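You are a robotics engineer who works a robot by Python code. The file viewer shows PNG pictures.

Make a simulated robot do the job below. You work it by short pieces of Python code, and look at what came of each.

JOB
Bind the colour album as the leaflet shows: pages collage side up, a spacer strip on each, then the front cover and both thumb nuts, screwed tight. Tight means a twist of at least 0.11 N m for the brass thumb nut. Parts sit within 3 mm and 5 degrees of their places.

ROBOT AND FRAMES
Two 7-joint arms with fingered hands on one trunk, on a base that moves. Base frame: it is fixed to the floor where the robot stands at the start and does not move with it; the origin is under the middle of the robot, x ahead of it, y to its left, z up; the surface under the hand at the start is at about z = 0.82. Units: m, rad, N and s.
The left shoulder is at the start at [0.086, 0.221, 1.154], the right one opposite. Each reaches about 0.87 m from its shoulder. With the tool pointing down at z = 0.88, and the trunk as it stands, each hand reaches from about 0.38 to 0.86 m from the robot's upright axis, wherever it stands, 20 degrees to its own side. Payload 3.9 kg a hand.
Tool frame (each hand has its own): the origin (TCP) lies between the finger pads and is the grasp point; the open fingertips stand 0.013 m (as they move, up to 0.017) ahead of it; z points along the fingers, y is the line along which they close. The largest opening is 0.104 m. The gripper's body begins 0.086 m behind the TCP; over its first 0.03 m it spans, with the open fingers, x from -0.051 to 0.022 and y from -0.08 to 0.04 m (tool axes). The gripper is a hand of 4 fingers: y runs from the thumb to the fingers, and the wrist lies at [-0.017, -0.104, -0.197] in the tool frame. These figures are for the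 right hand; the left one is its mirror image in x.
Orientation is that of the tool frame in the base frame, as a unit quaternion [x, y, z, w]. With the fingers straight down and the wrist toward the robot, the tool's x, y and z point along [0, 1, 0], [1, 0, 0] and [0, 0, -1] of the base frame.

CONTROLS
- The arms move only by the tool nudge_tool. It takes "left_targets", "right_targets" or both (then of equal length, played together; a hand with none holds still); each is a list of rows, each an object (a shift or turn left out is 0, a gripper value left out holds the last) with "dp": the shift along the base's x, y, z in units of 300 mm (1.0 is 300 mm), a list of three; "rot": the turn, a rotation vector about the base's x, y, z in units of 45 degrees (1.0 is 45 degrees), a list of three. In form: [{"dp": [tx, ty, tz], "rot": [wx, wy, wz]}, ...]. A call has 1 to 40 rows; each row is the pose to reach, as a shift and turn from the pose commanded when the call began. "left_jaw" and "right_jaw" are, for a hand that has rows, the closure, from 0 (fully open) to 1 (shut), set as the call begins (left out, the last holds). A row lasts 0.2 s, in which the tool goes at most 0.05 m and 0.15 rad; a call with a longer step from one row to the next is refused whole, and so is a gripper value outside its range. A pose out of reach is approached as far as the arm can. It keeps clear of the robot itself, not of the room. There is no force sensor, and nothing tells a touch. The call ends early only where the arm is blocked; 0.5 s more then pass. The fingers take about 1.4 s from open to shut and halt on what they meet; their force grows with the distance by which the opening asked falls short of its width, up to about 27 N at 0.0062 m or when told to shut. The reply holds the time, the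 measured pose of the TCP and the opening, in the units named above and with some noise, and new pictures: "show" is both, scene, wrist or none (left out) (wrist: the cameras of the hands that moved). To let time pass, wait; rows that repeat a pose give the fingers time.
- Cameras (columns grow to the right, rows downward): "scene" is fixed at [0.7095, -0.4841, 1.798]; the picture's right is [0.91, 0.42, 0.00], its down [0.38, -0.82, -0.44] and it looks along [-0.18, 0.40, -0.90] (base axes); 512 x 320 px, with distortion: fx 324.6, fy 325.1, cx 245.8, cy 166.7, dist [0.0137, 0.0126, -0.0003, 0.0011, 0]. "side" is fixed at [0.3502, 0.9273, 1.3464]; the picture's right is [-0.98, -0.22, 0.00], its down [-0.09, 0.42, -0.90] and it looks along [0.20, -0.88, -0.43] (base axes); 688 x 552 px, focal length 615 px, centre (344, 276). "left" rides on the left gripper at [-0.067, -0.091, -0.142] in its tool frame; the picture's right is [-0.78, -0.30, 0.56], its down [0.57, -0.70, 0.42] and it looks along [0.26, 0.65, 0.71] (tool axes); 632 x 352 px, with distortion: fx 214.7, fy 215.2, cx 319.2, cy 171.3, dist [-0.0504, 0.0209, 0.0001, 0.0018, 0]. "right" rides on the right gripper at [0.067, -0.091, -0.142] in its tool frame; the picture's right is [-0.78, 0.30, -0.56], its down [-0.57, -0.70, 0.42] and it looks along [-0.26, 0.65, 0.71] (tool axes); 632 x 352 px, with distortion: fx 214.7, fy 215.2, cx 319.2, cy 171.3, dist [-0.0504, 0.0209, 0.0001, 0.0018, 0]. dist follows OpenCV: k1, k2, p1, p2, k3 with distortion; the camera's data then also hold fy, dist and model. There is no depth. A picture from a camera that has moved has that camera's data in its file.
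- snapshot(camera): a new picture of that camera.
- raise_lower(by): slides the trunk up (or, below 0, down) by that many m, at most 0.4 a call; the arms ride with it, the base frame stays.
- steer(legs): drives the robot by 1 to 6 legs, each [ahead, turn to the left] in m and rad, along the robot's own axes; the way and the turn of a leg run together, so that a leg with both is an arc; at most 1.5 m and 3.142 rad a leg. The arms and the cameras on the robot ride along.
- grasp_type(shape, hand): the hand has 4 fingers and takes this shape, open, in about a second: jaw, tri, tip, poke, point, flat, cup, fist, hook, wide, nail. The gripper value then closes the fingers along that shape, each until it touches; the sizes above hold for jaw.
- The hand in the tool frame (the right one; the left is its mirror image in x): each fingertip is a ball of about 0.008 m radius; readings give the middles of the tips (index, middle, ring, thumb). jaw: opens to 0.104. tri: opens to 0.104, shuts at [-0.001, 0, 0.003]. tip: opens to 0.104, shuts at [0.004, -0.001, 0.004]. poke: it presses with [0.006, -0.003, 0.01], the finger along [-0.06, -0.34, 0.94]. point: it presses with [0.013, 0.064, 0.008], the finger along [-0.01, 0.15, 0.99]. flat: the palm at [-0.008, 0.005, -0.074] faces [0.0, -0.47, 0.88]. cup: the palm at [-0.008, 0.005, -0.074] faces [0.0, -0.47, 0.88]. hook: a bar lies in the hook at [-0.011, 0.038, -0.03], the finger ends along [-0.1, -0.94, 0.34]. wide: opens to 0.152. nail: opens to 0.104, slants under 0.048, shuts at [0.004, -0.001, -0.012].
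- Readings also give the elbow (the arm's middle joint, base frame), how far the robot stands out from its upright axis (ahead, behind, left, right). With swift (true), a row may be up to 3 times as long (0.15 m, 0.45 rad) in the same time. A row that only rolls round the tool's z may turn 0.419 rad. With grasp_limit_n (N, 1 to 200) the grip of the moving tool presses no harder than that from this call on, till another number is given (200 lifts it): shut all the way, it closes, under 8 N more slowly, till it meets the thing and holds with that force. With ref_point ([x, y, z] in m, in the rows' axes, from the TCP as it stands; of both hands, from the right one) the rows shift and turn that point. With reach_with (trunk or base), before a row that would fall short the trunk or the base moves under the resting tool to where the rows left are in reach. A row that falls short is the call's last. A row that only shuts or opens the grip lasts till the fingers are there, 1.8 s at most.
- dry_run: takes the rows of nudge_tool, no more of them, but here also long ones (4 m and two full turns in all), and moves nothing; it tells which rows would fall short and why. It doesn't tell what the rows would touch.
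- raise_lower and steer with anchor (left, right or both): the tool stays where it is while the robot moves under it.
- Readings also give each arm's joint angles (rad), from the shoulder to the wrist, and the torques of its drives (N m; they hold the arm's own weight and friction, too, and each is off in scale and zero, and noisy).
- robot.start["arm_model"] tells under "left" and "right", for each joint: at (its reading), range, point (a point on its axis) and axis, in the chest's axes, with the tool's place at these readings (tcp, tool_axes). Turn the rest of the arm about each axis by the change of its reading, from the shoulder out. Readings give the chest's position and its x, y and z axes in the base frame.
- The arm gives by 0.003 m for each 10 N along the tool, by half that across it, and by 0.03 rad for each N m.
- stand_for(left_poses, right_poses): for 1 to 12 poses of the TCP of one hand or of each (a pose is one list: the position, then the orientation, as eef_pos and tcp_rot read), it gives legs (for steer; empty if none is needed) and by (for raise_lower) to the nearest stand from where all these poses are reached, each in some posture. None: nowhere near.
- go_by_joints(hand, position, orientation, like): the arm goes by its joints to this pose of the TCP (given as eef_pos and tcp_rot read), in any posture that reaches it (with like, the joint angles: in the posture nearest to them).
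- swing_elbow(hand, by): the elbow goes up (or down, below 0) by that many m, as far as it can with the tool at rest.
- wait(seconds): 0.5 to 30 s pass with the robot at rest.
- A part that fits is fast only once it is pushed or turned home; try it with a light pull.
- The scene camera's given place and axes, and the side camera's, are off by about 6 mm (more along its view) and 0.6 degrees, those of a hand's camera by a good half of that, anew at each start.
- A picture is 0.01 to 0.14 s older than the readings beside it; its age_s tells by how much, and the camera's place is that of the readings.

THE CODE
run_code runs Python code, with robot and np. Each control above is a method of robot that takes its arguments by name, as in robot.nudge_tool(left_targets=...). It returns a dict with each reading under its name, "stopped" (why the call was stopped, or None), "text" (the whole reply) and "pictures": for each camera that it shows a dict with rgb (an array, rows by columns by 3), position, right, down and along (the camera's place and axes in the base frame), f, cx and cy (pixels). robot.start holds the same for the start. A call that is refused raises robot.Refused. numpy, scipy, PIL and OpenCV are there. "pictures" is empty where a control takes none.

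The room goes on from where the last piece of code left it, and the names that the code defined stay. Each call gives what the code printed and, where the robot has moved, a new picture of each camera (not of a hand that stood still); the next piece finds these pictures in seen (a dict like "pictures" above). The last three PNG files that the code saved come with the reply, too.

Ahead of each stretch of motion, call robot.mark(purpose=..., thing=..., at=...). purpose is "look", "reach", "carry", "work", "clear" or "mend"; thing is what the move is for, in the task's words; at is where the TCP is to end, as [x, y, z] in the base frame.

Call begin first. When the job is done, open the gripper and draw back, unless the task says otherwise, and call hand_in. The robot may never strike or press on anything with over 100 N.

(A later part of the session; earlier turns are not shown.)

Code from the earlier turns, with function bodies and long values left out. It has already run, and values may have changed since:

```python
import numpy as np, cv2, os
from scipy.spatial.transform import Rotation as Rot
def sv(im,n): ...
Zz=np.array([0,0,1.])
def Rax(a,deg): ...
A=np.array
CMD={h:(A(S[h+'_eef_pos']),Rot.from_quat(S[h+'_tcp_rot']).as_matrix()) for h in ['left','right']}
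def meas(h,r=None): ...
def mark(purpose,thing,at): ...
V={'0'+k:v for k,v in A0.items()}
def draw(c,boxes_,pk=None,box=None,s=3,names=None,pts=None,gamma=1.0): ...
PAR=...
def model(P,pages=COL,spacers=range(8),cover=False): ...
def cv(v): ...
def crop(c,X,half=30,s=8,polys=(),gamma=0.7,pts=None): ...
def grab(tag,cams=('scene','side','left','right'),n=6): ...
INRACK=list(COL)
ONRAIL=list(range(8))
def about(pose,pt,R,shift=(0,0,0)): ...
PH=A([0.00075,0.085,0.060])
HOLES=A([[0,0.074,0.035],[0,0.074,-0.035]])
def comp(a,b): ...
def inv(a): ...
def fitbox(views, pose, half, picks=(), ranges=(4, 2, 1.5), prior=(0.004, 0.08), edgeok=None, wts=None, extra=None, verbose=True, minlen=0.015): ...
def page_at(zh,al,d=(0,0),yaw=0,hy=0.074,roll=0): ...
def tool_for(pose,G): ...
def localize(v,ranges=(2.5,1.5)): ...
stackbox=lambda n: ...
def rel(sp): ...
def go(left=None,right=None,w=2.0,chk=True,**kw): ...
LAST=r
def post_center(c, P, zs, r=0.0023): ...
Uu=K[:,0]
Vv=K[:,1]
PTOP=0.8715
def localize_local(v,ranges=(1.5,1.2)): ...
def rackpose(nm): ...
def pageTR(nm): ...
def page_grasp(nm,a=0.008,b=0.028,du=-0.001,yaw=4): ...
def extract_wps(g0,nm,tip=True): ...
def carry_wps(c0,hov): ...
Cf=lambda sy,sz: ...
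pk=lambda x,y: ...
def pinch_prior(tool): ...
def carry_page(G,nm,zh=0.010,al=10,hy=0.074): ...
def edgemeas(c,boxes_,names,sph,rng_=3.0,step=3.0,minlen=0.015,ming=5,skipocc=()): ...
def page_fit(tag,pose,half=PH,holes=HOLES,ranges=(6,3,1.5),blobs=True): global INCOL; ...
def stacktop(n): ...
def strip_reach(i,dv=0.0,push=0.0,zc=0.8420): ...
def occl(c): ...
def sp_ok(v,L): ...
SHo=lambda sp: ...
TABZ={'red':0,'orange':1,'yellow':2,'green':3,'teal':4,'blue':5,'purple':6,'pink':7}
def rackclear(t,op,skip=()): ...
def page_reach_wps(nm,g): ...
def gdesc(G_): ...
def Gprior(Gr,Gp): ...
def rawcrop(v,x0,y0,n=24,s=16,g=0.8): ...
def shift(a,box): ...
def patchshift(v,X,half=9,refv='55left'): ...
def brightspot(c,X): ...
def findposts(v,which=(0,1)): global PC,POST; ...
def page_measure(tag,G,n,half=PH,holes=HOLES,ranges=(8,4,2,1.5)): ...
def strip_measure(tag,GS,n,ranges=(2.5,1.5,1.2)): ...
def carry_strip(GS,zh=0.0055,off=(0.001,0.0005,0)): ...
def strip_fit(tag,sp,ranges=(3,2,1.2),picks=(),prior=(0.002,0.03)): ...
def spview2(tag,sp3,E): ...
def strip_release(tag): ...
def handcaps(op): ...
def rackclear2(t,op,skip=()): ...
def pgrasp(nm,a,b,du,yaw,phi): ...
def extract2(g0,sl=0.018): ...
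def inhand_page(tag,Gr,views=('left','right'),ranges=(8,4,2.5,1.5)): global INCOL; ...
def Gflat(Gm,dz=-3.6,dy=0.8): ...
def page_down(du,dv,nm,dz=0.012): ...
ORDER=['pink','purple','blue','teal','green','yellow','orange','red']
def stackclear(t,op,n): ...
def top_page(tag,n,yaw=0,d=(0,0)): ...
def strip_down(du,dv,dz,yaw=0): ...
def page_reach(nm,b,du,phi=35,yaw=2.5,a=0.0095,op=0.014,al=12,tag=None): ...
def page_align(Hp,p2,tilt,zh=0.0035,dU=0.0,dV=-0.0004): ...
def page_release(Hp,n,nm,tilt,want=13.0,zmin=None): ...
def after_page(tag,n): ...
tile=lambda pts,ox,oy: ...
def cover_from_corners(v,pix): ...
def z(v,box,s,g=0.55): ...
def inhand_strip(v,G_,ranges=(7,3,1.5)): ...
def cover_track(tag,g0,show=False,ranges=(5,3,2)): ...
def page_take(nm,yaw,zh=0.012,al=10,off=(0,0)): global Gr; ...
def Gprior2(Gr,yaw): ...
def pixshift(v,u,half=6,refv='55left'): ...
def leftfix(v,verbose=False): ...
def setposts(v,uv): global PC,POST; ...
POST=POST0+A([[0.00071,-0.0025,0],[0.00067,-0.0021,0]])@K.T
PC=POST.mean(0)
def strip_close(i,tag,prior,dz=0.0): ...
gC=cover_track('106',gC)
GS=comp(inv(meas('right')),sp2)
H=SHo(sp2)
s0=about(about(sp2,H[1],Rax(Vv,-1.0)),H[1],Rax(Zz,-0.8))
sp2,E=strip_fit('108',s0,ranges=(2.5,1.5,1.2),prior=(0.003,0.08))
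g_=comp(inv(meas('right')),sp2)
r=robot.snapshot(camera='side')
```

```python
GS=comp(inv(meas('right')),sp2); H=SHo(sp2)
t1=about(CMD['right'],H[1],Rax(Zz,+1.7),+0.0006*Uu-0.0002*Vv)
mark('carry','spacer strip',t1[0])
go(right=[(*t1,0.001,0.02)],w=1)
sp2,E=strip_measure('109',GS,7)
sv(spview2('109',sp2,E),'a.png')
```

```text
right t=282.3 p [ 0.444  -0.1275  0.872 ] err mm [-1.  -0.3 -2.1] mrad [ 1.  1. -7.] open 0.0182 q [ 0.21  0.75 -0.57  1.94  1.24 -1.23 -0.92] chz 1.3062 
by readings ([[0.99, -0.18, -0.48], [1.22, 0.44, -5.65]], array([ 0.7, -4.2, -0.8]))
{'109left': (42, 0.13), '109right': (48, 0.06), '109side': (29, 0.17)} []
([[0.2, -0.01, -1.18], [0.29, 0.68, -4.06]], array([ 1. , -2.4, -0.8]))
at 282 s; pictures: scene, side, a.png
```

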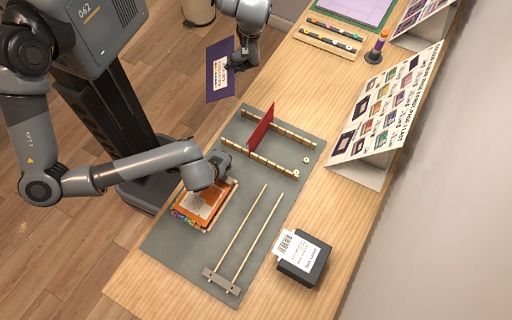

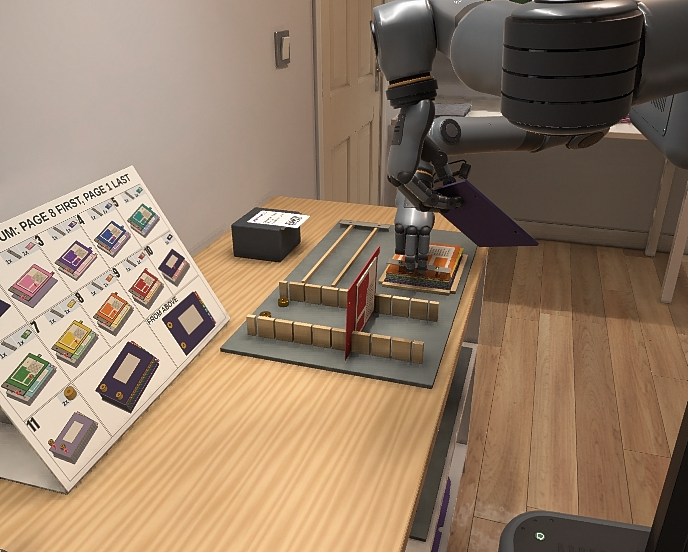

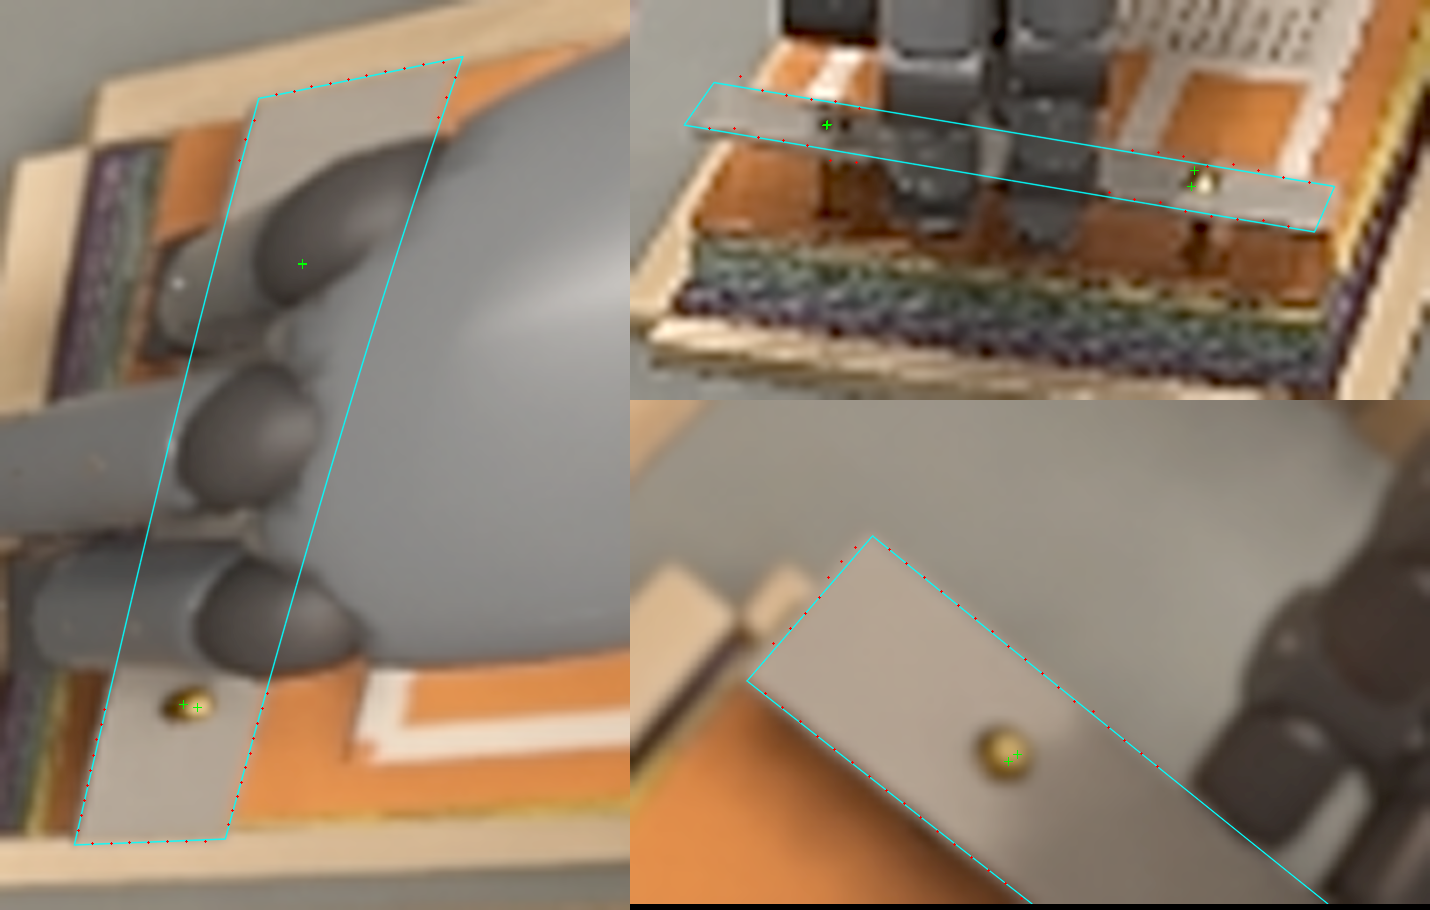

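```python
GS=comp(inv(meas('right')),sp2); H=SHo(sp2)
t1=about(CMD['right'],H[1],Rax(Vv,+2.2),+0.0002*Uu+0.0001*Vv)
print(t1[0]-CMD['right'][0], rel(about(sp2,H[1],Rax(Vv,2.2))))
mark('carry','spacer strip',t1[0])
go(right=[(*t1,0.001,0.02)],w=1)
sp2,E=strip_measure('110',GS,7)
sv(spview2('110',sp2,E),'a.png')
```

```text
[ 0.0004  0.0001 -0.0014] ([[0.26, -0.01, -3.87], [0.29, 0.68, -4.06]], array([ 1. , -0.2, -0.8]))
right t=283.2 p [ 0.4443 -0.1273  0.8709] err mm [-1.2 -0.1 -1.8] mrad [-3. -1. -7.] open 0.018 q [ 0.24  0.74 -0.57  1.91  1.26 -1.26 -0.92] chz 1.3062 
by readings ([[0.4, 0.2, -3.53], [0.43, 0.9, -3.91]], array([ 0.8, -0.3, -0.8]))
{'110left': (41, 0.12), '110right': (47, 0.06), '110side': (28, 0.19)} []
([[0.91, 0.83, -3.46], [0.94, 0.55, -4.15]], array([-0.1, -0.6, -0. ]))
at 283 s; pictures: scene, side, a.png
```

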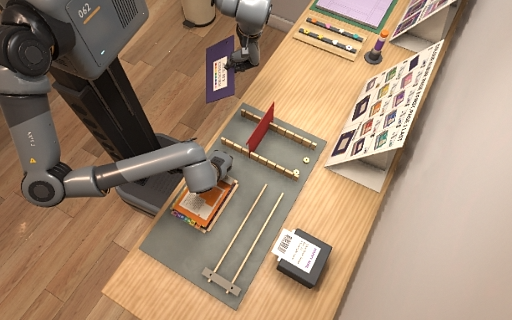

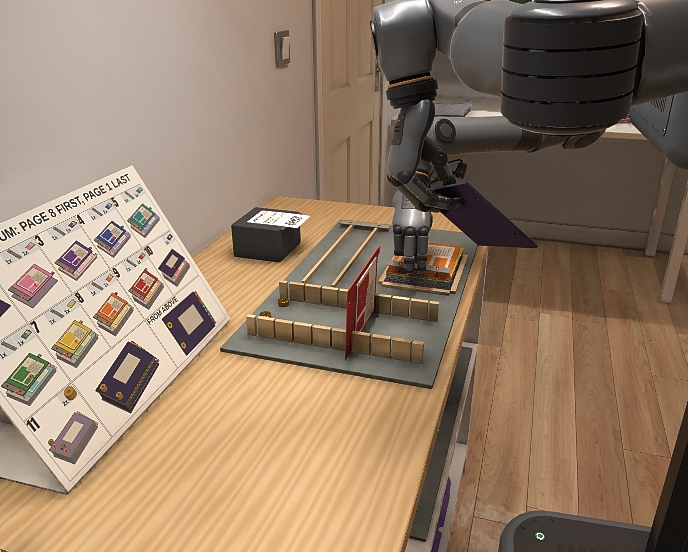

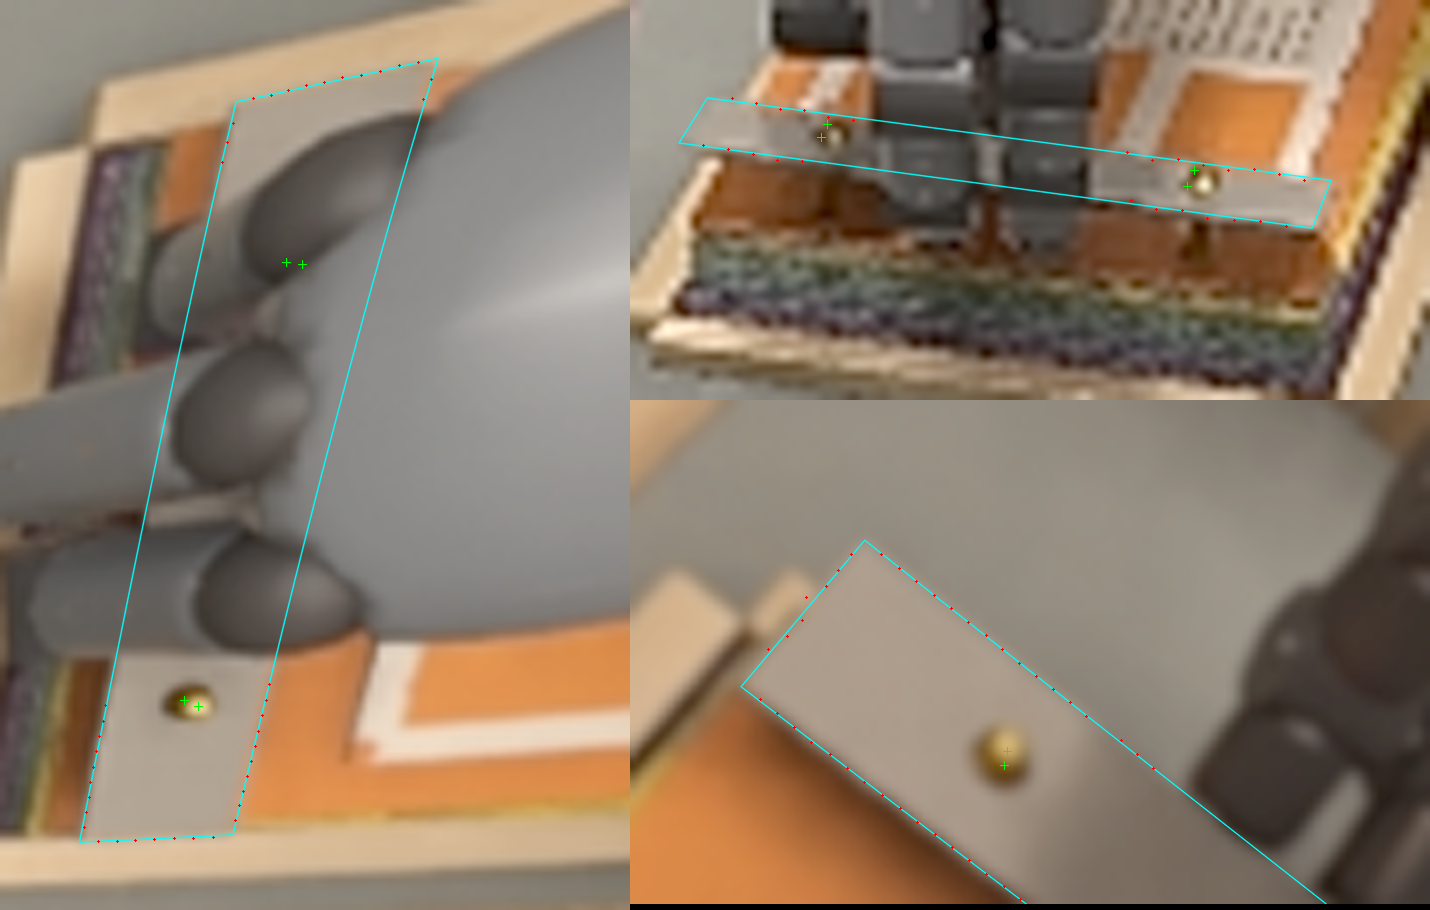

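```python
sv(strip_release('111'),'a.png')
```

```text
right t=284.9 p [ 0.4446 -0.1271  0.8709] err mm [-0.9  0.1 -1.8] mrad [-3. -1. -7.] open 0.0357 q [ 0.24  0.74 -0.57  1.91  1.26 -1.26 -0.92] chz 1.3062 
at 285 s; pictures: scene, right, side, a.png
```

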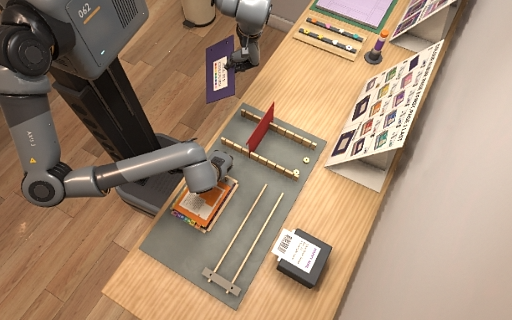

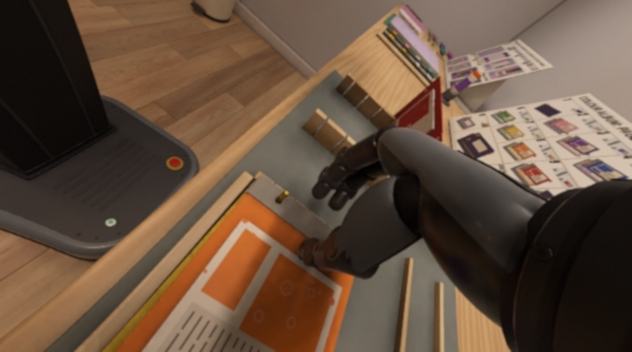

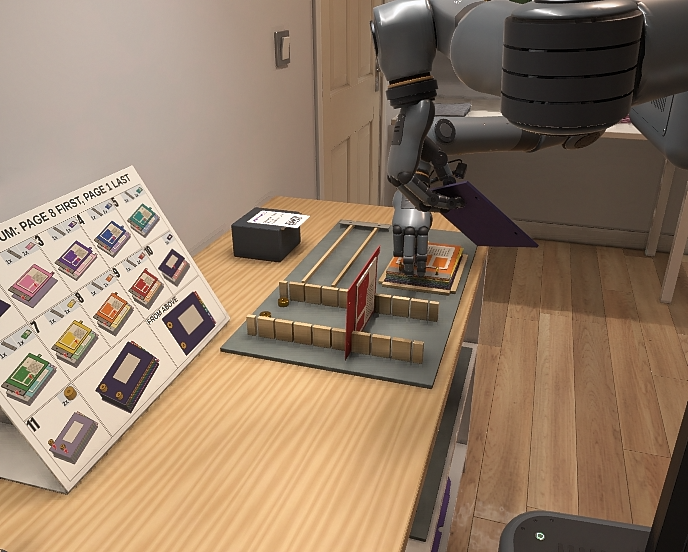

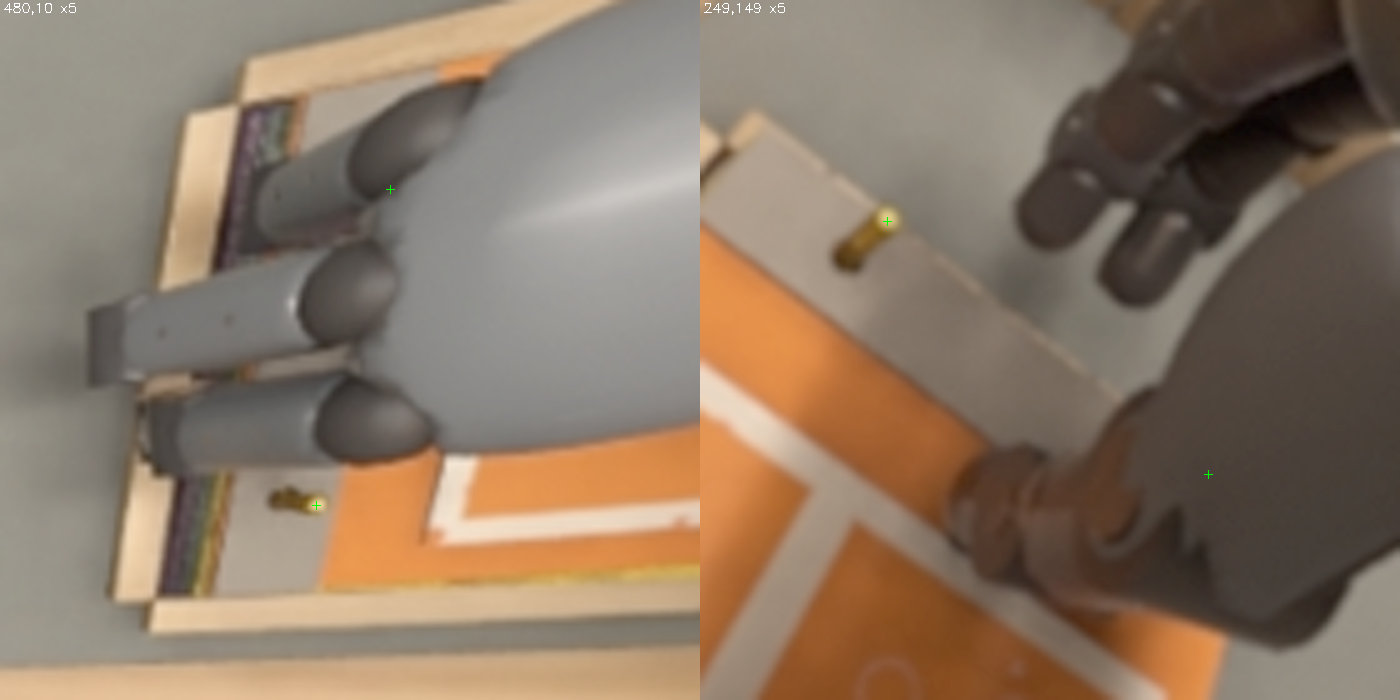

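```python
print(TABZ,ORDER)
for b in (0.022,0.04,0.06):
    g=pgrasp('red',0.0095,b,-0.001,2.5,35); Gt=Gprior2(comp(inv(g),rackpose('red')),2.5)
    for al in (12,13.5,15,16):
        print(b,al,[stackclear(tool_for(page_at(PTOP-d,al),Gt),0.002,7) for d in (0.003,0.007,0.011)])
```

```text
{'red': 0, 'orange': 1, 'yellow': 2, 'green': 3, 'teal': 4, 'blue': 5, 'purple': 6, 'pink': 7} ['pink', 'purple', 'blue', 'teal', 'green', 'yellow', 'orange', 'red']
0.022 12 [4.7, 1.4, -2.1]
0.022 13.5 [8.8, 5.4, 2.0]
0.022 15 [13.0, 9.4, 5.9]
0.022 16 [16.0, 12.2, 8.6]
0.04 12 [6.0, 3.4, 1.0]
0.04 13.5 [9.8, 6.6, 3.8]
0.04 15 [13.9, 10.4, 7.1]
0.04 16 [16.7, 13.1, 9.6]
0.06 12 [10.7, 7.2, 4.0]
0.06 13.5 [14.5, 10.9, 7.5]
0.06 15 [18.2, 14.8, 11.2]
0.06 16 [20.7, 17.2, 13.7]
at 285 s; pictures: none, as the robot has not moved
```

```python
page_reach('red',0.06,du=-0.001,al=13,tag='112')
```

```text
posts 15.2 others 99 own, early 37.3 hands 0.096
right t=289.9 p [ 0.5046 -0.0092  0.8839] err mm [-0.6 -1.4 -1.9] mrad [ 2. -1. -1.] open 0.0126 q [-0.16  0.22 -0.51  1.85  0.46 -0.55  0.79] chz 1.3067 
[ -1.456    8.0599 -61.9   ] [[ 13.6919  15.5538 -57.3405]
 [ 13.6288   4.9694 -72.5186]
 [-11.1084 -52.9348 -55.3437]
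 [-17.7315  11.1654 -63.9314]]
at 290 s; pictures: scene, right, side, a.png
```

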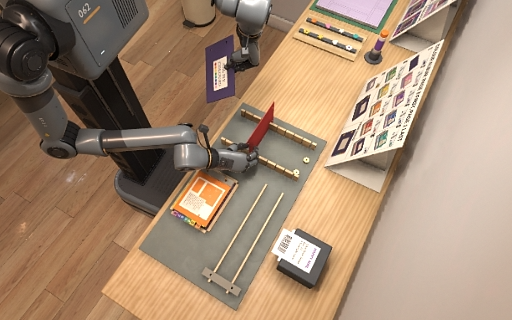

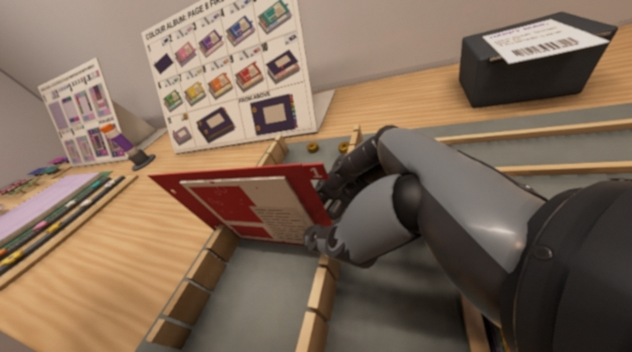

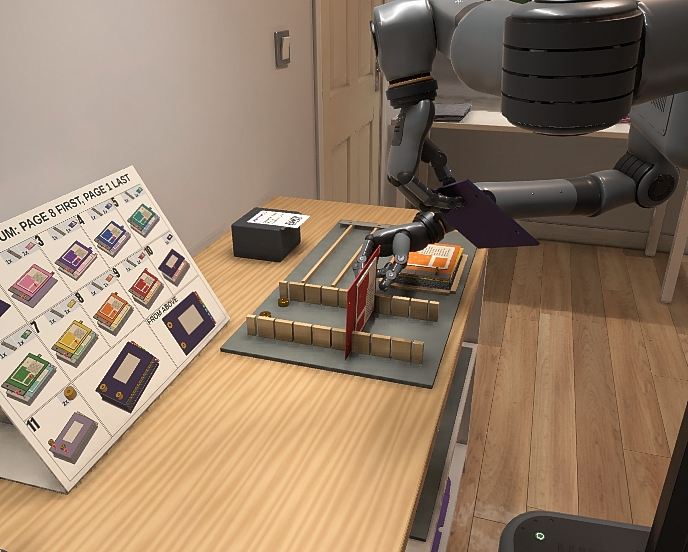

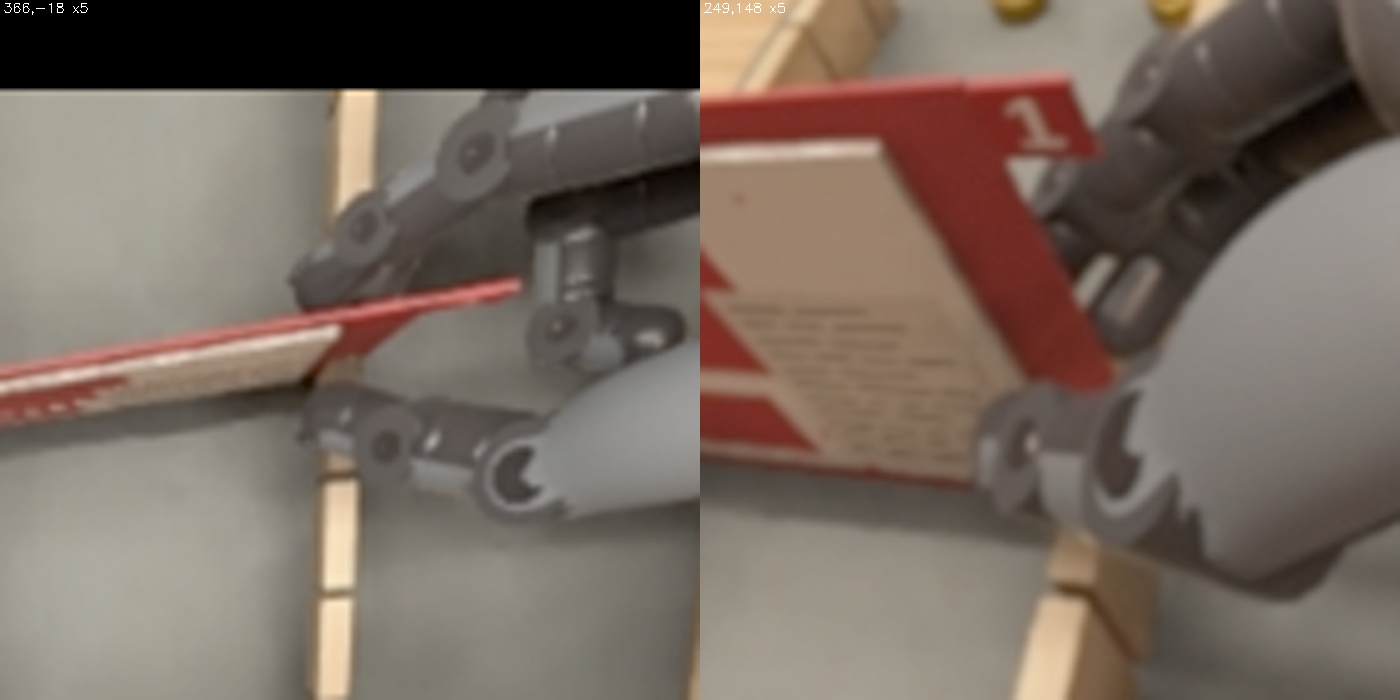

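```python
G=page_take('red',2.5,zh=0.015,al=13,off=(0.0005,0.0013))
p2,Hp,im=page_measure('113',G,7,ranges=(10,6,3,1.5)); sv(im,'a.png')
```

```text
right t=290.7 p [ 0.5064 -0.0074  0.8848] err mm [ 0.6 -0.8 -1. ] mrad [ 2. -1. -1.] open 0.0002 q [-0.16  0.22 -0.51  1.84  0.46 -0.55  0.78] chz 1.3067 
to other pages 9.000 hands 0.094 page-left 0.101
right t=296.0 p [ 0.424  -0.274   0.9175] err mm [-1.6 -0.4 -0.9] mrad [-2.  3.  0.] open 0.0002 q [ 0.22  0.94 -0.34  1.57  1.65 -1.72  1.4 ] chz 1.3067 
{'113right': (61, 0.21), '113left': (65, 0.13)} []
edges: holes rel posts [[-5.76, -4.54, 6.65], [-5.64, -6.88, 3.75]] tilt 18.2
at 296 s; pictures: scene, right, side, a.png
```

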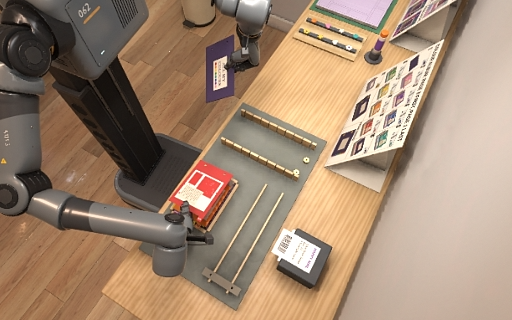

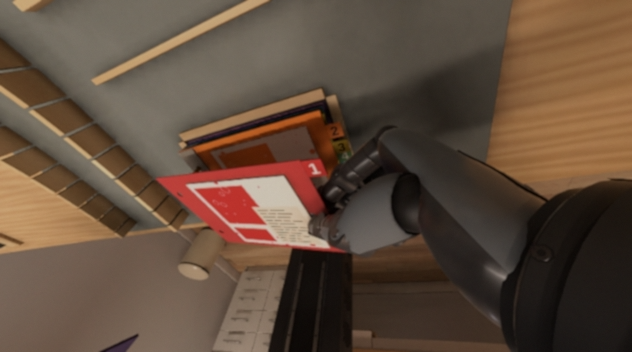

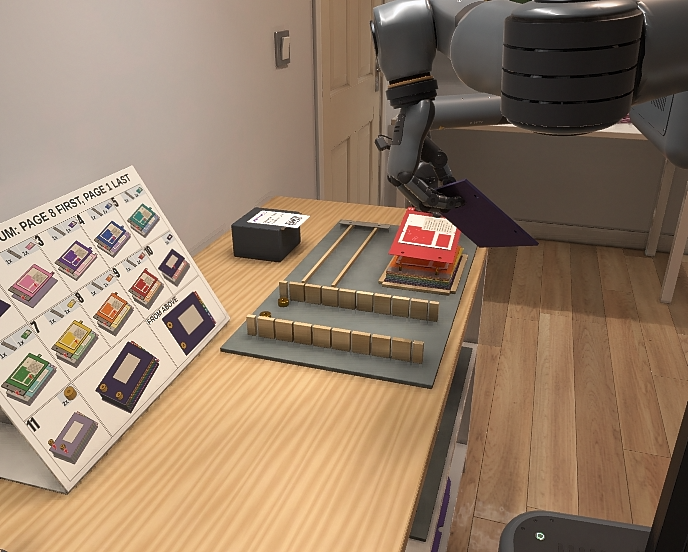

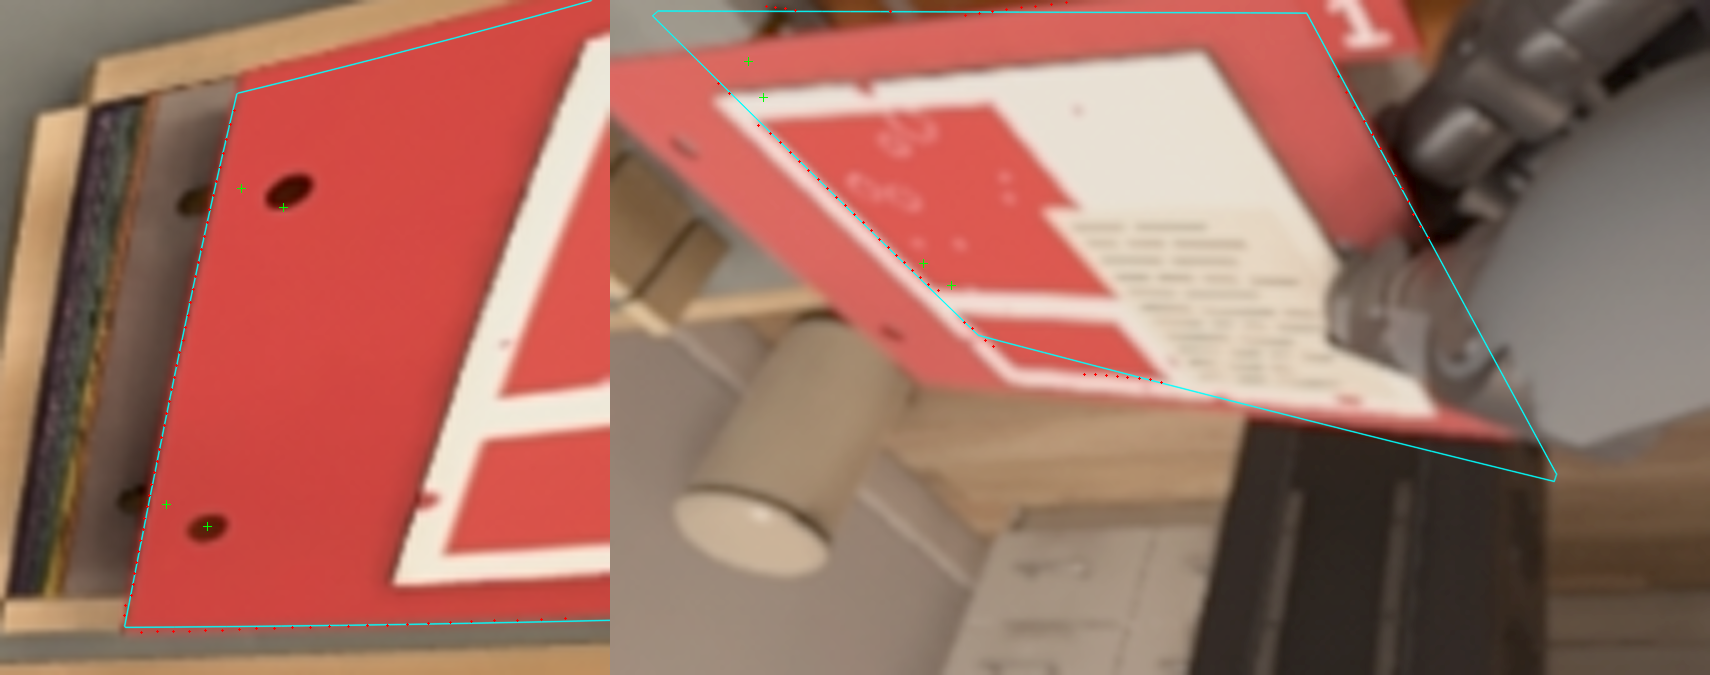

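```python
pose=comp(meas('right'),G)
c=cv('113right'); B=model(PAR,[],ONRAIL); B['obj']=(*pose,PH)
sv(draw(c,B,None,box=(0,0,632,352),s=2.5),'a.png')
```

```text
at 296 s; pictures: a.png
```

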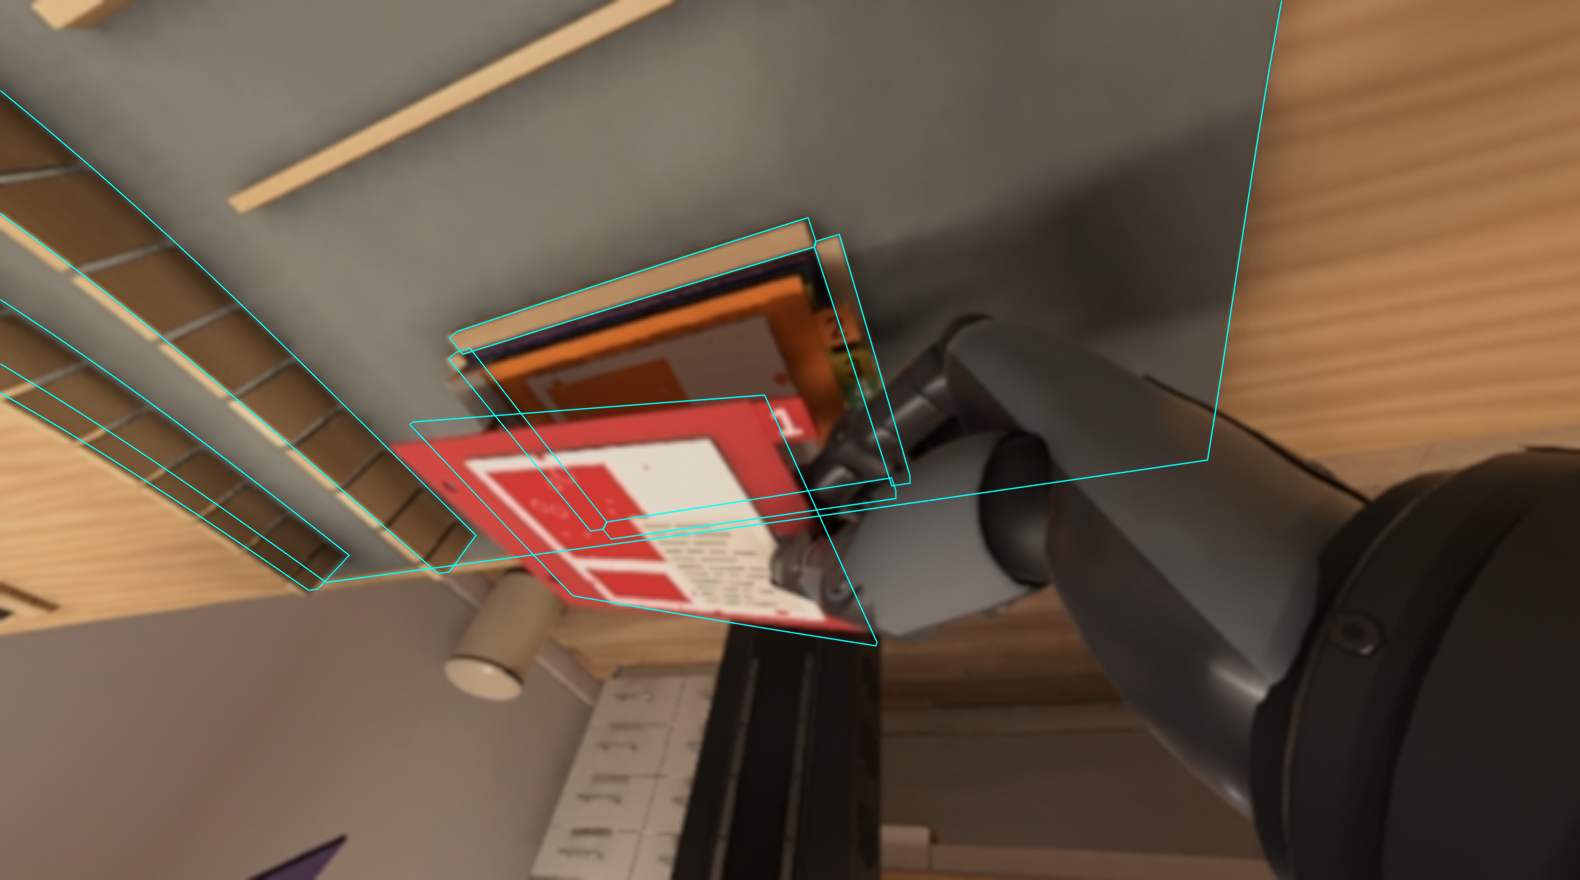

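```python
print(HOLES,PH)
pk=[('113right',HOLES[0],A([179.3,194.3])),('113right',HOLES[1],A([220.9,231.1])),('113left',HOLES[0],A([567.3,47.9])),('113left',HOLES[1],A([551.1,115.1]))]
p1,_=fitbox(['113right','113left'],pose,PH,pk,ranges=(),prior=(0.01,0.05))
p2,Hp,im=page_fit('113',p1,ranges=(4,2,1.5)); sv(im,'a.png')
```

```text
[[ 0.     0.074  0.035]
 [ 0.     0.074 -0.035]] [0.0008 0.085  0.06  ]
{} [[0.1, 0.1], [0.4, 0.4], [-0.1, -0.4], [-0.2, -0.2]]
{'113right': (133, 0.18), '113left': (80, 0.08)} []
edges: holes rel posts [[-3.72, 3.18, 22.8], [-3.56, 0.57, 19.19]] tilt 10.5
at 296 s; pictures: a.png
```

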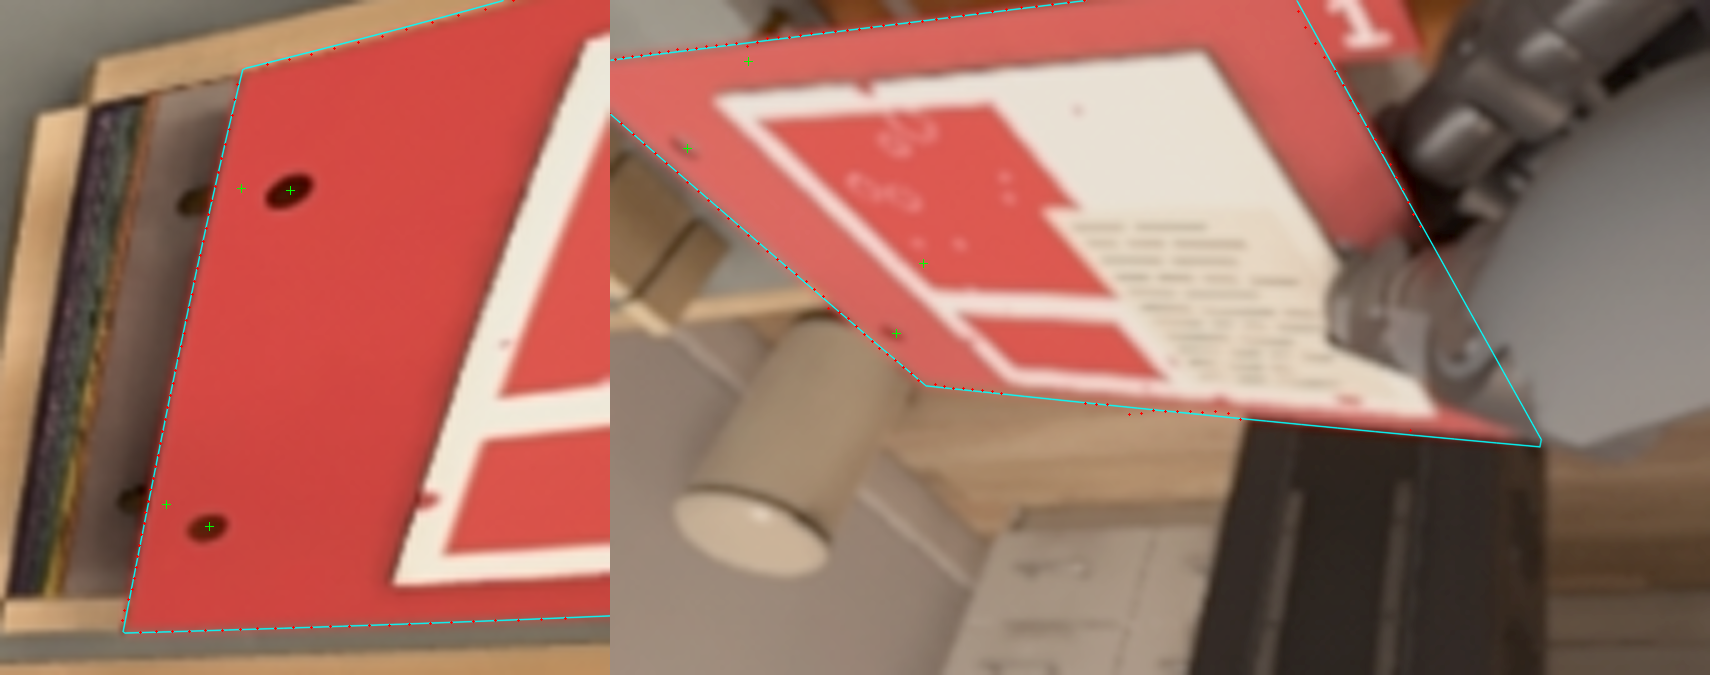

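```python
G=comp(inv(meas('right')),p2)
for al in (11,12,12.5,13): print(al,[stackclear(tool_for(page_at(PTOP-d,al),G),0.002,7) for d in (0.003,0.007,0.011)])
t=page_align(Hp,p2,12.5); mark('carry','red page',t[0])
go(right=[(*t,0.006)],w=1)
p2,Hp,im=page_measure('114',G,7,ranges=(5,3,1.5)); sv(im,'a.png')
```

```text
11 [9.8, 6.4, 2.9]
12 [12.3, 9.0, 5.3]
12.5 [13.5, 10.1, 6.6]
13 [14.8, 11.3, 7.9]
right t=297.1 p [ 0.4245 -0.2754  0.9038] err mm [-0.5 -0.7 -2.5] mrad [-3.  1.  1.] open 0.0002 q [ 0.23  0.92 -0.36  1.54  1.63 -1.72  1.45] chz 1.3067 
{'114right': (138, 0.13), '114left': (83, 0.11)} []
edges: holes rel posts [[-0.74, -0.76, 3.01], [-0.72, -0.54, 2.82]] tilt 12.6
at 297 s; pictures: scene, right, side, a.png
```

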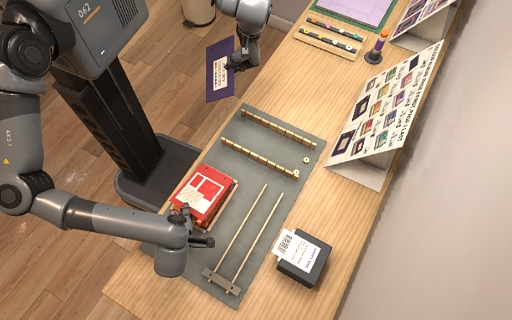

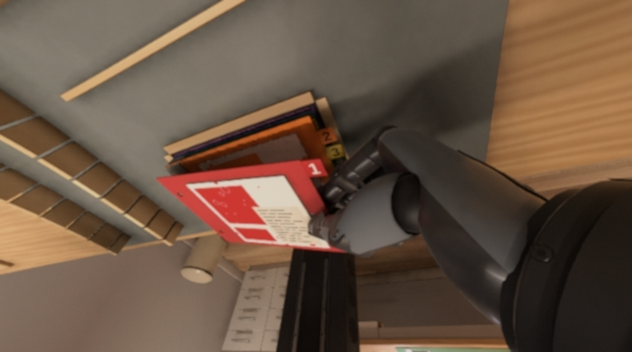

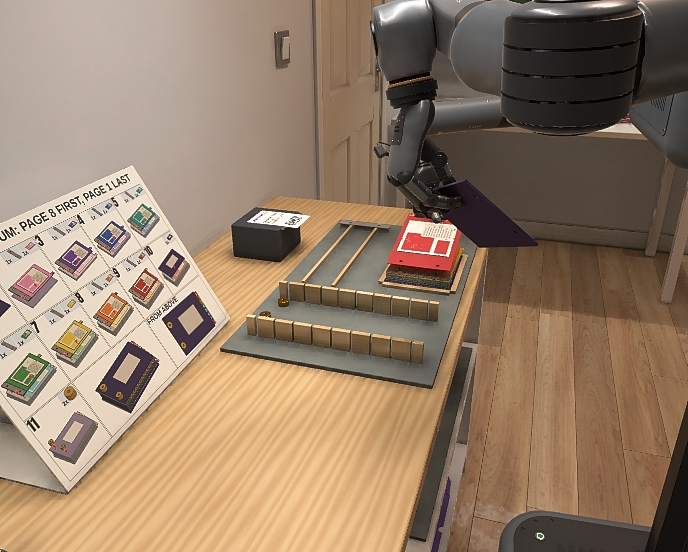

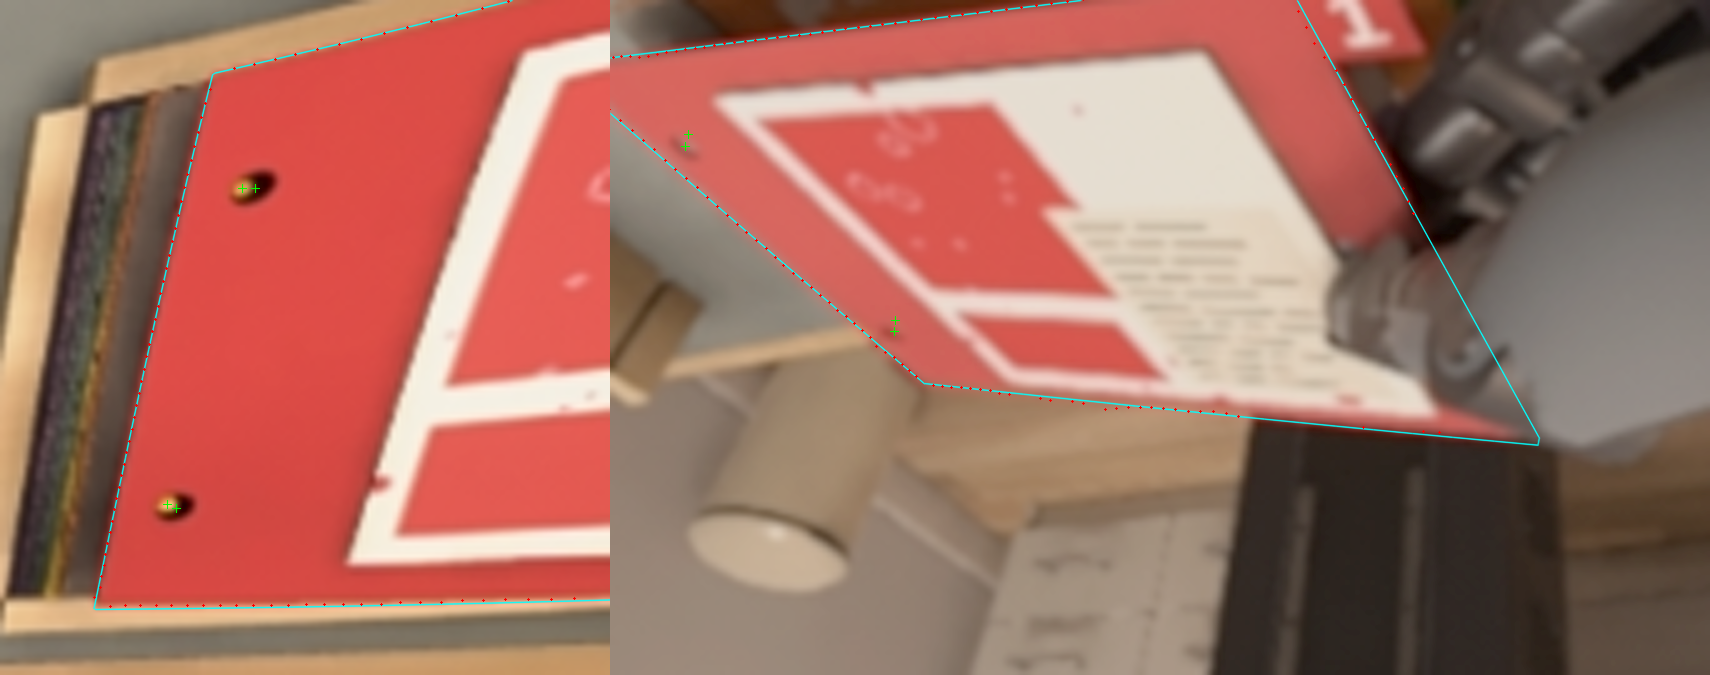

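```python
G=comp(inv(meas('right')),p2)
page_down(0.0008,0.0002,'red page',0.012)
p2,Hp,im=page_measure('115',G,7,ranges=(6,3,1.5)); sv(im,'a.png')
```

```text
right t=298.7 p [ 0.4239 -0.2741  0.8922] err mm [-2.   0.4 -1.1] mrad [-1.  0.  2.] open 0.0002 q [ 0.24  0.9  -0.38  1.5   1.61 -1.7   1.43] chz 1.3067 
{'115right': (135, 0.13), '115left': (87, 0.2)} []
edges: holes rel posts [[0.62, -0.09, -10.55], [0.64, -0.09, -10.42]] tilt 12.4
at 299 s; pictures: scene, right, side, a.png
```

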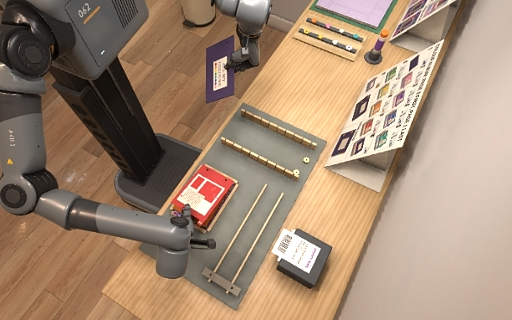

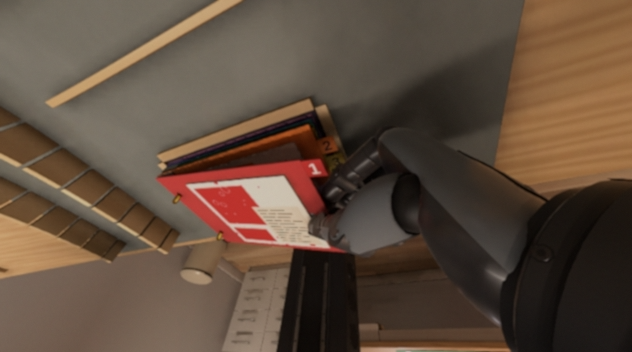

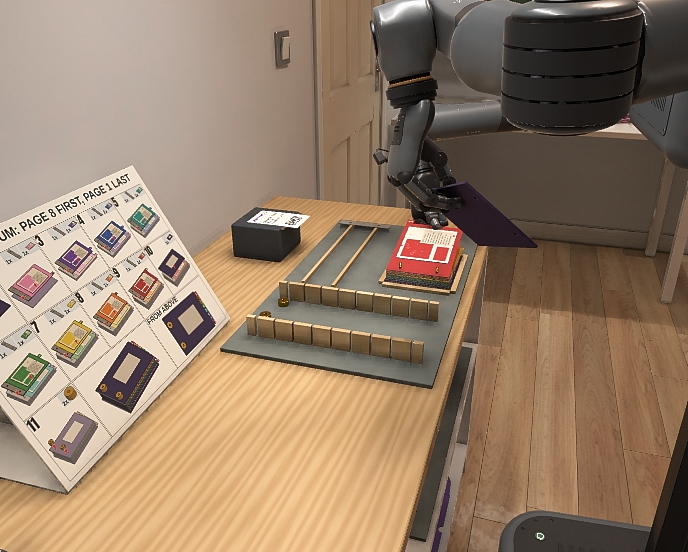

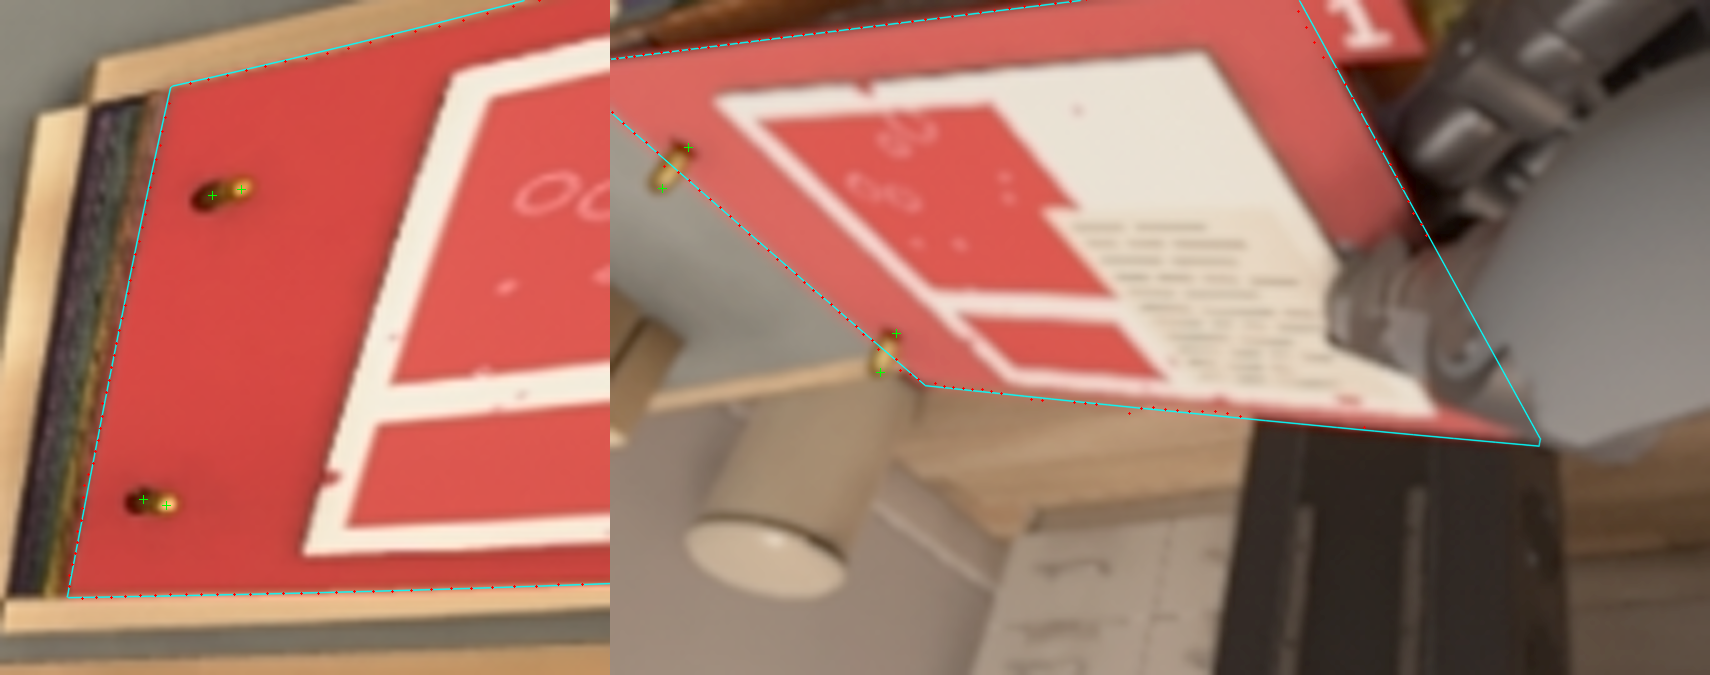

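```python
POSTB=POST.copy(); PCB=PC.copy()
page_release(Hp,7,'red page',12.4,want=12.4)
grab('116',('left','right','side'),3); leftfix('116left')
V['116right']['occ']={'stack':stackbox(8)}; localize('116right')
c=cv('116right'); B=model(PAR,[],ONRAIL)
sv(np.hstack([crop(cv('116left'),PC,70,5,pts=POST),draw(c,{k:B[k] for k in B if k[0]=='s' and k[1].isdigit()},None,box=(60,0,460,350),s=2,pts=POST)]),'a.png')
gC=cover_track('116',gC)
```

```text
holes from 0.8610 to 0.8610 clear [3.8, 9.8, 27.6]
right t=299.2 p [ 0.4239 -0.2741  0.8923] err mm [-1.5  0.3 -1. ] mrad [-1.  0.  2.] open 0.0002 q [ 0.24  0.9  -0.38  1.5   1.61 -1.7   1.43] chz 1.3067 
right t=302.4 p [ 0.4204 -0.32    0.8929] err mm [-0.8  1.2 -1.4] mrad [ 0.  7. -2.] open 0.0117 q [ 0.24  0.99 -0.41  1.56  1.5  -1.73  1.52] chz 1.3067 
116left 302.4 rot from first [-15.5  -0.5   2.8] tips (x,y,depth) [[0.3, -9.2, 26.2], [2.4, 8.8, 27.3], [0.9, 27.2, 25.7], [-8.1, -1.2, 24.7]]
at 302 s; pictures: scene, right, side, a.png
```

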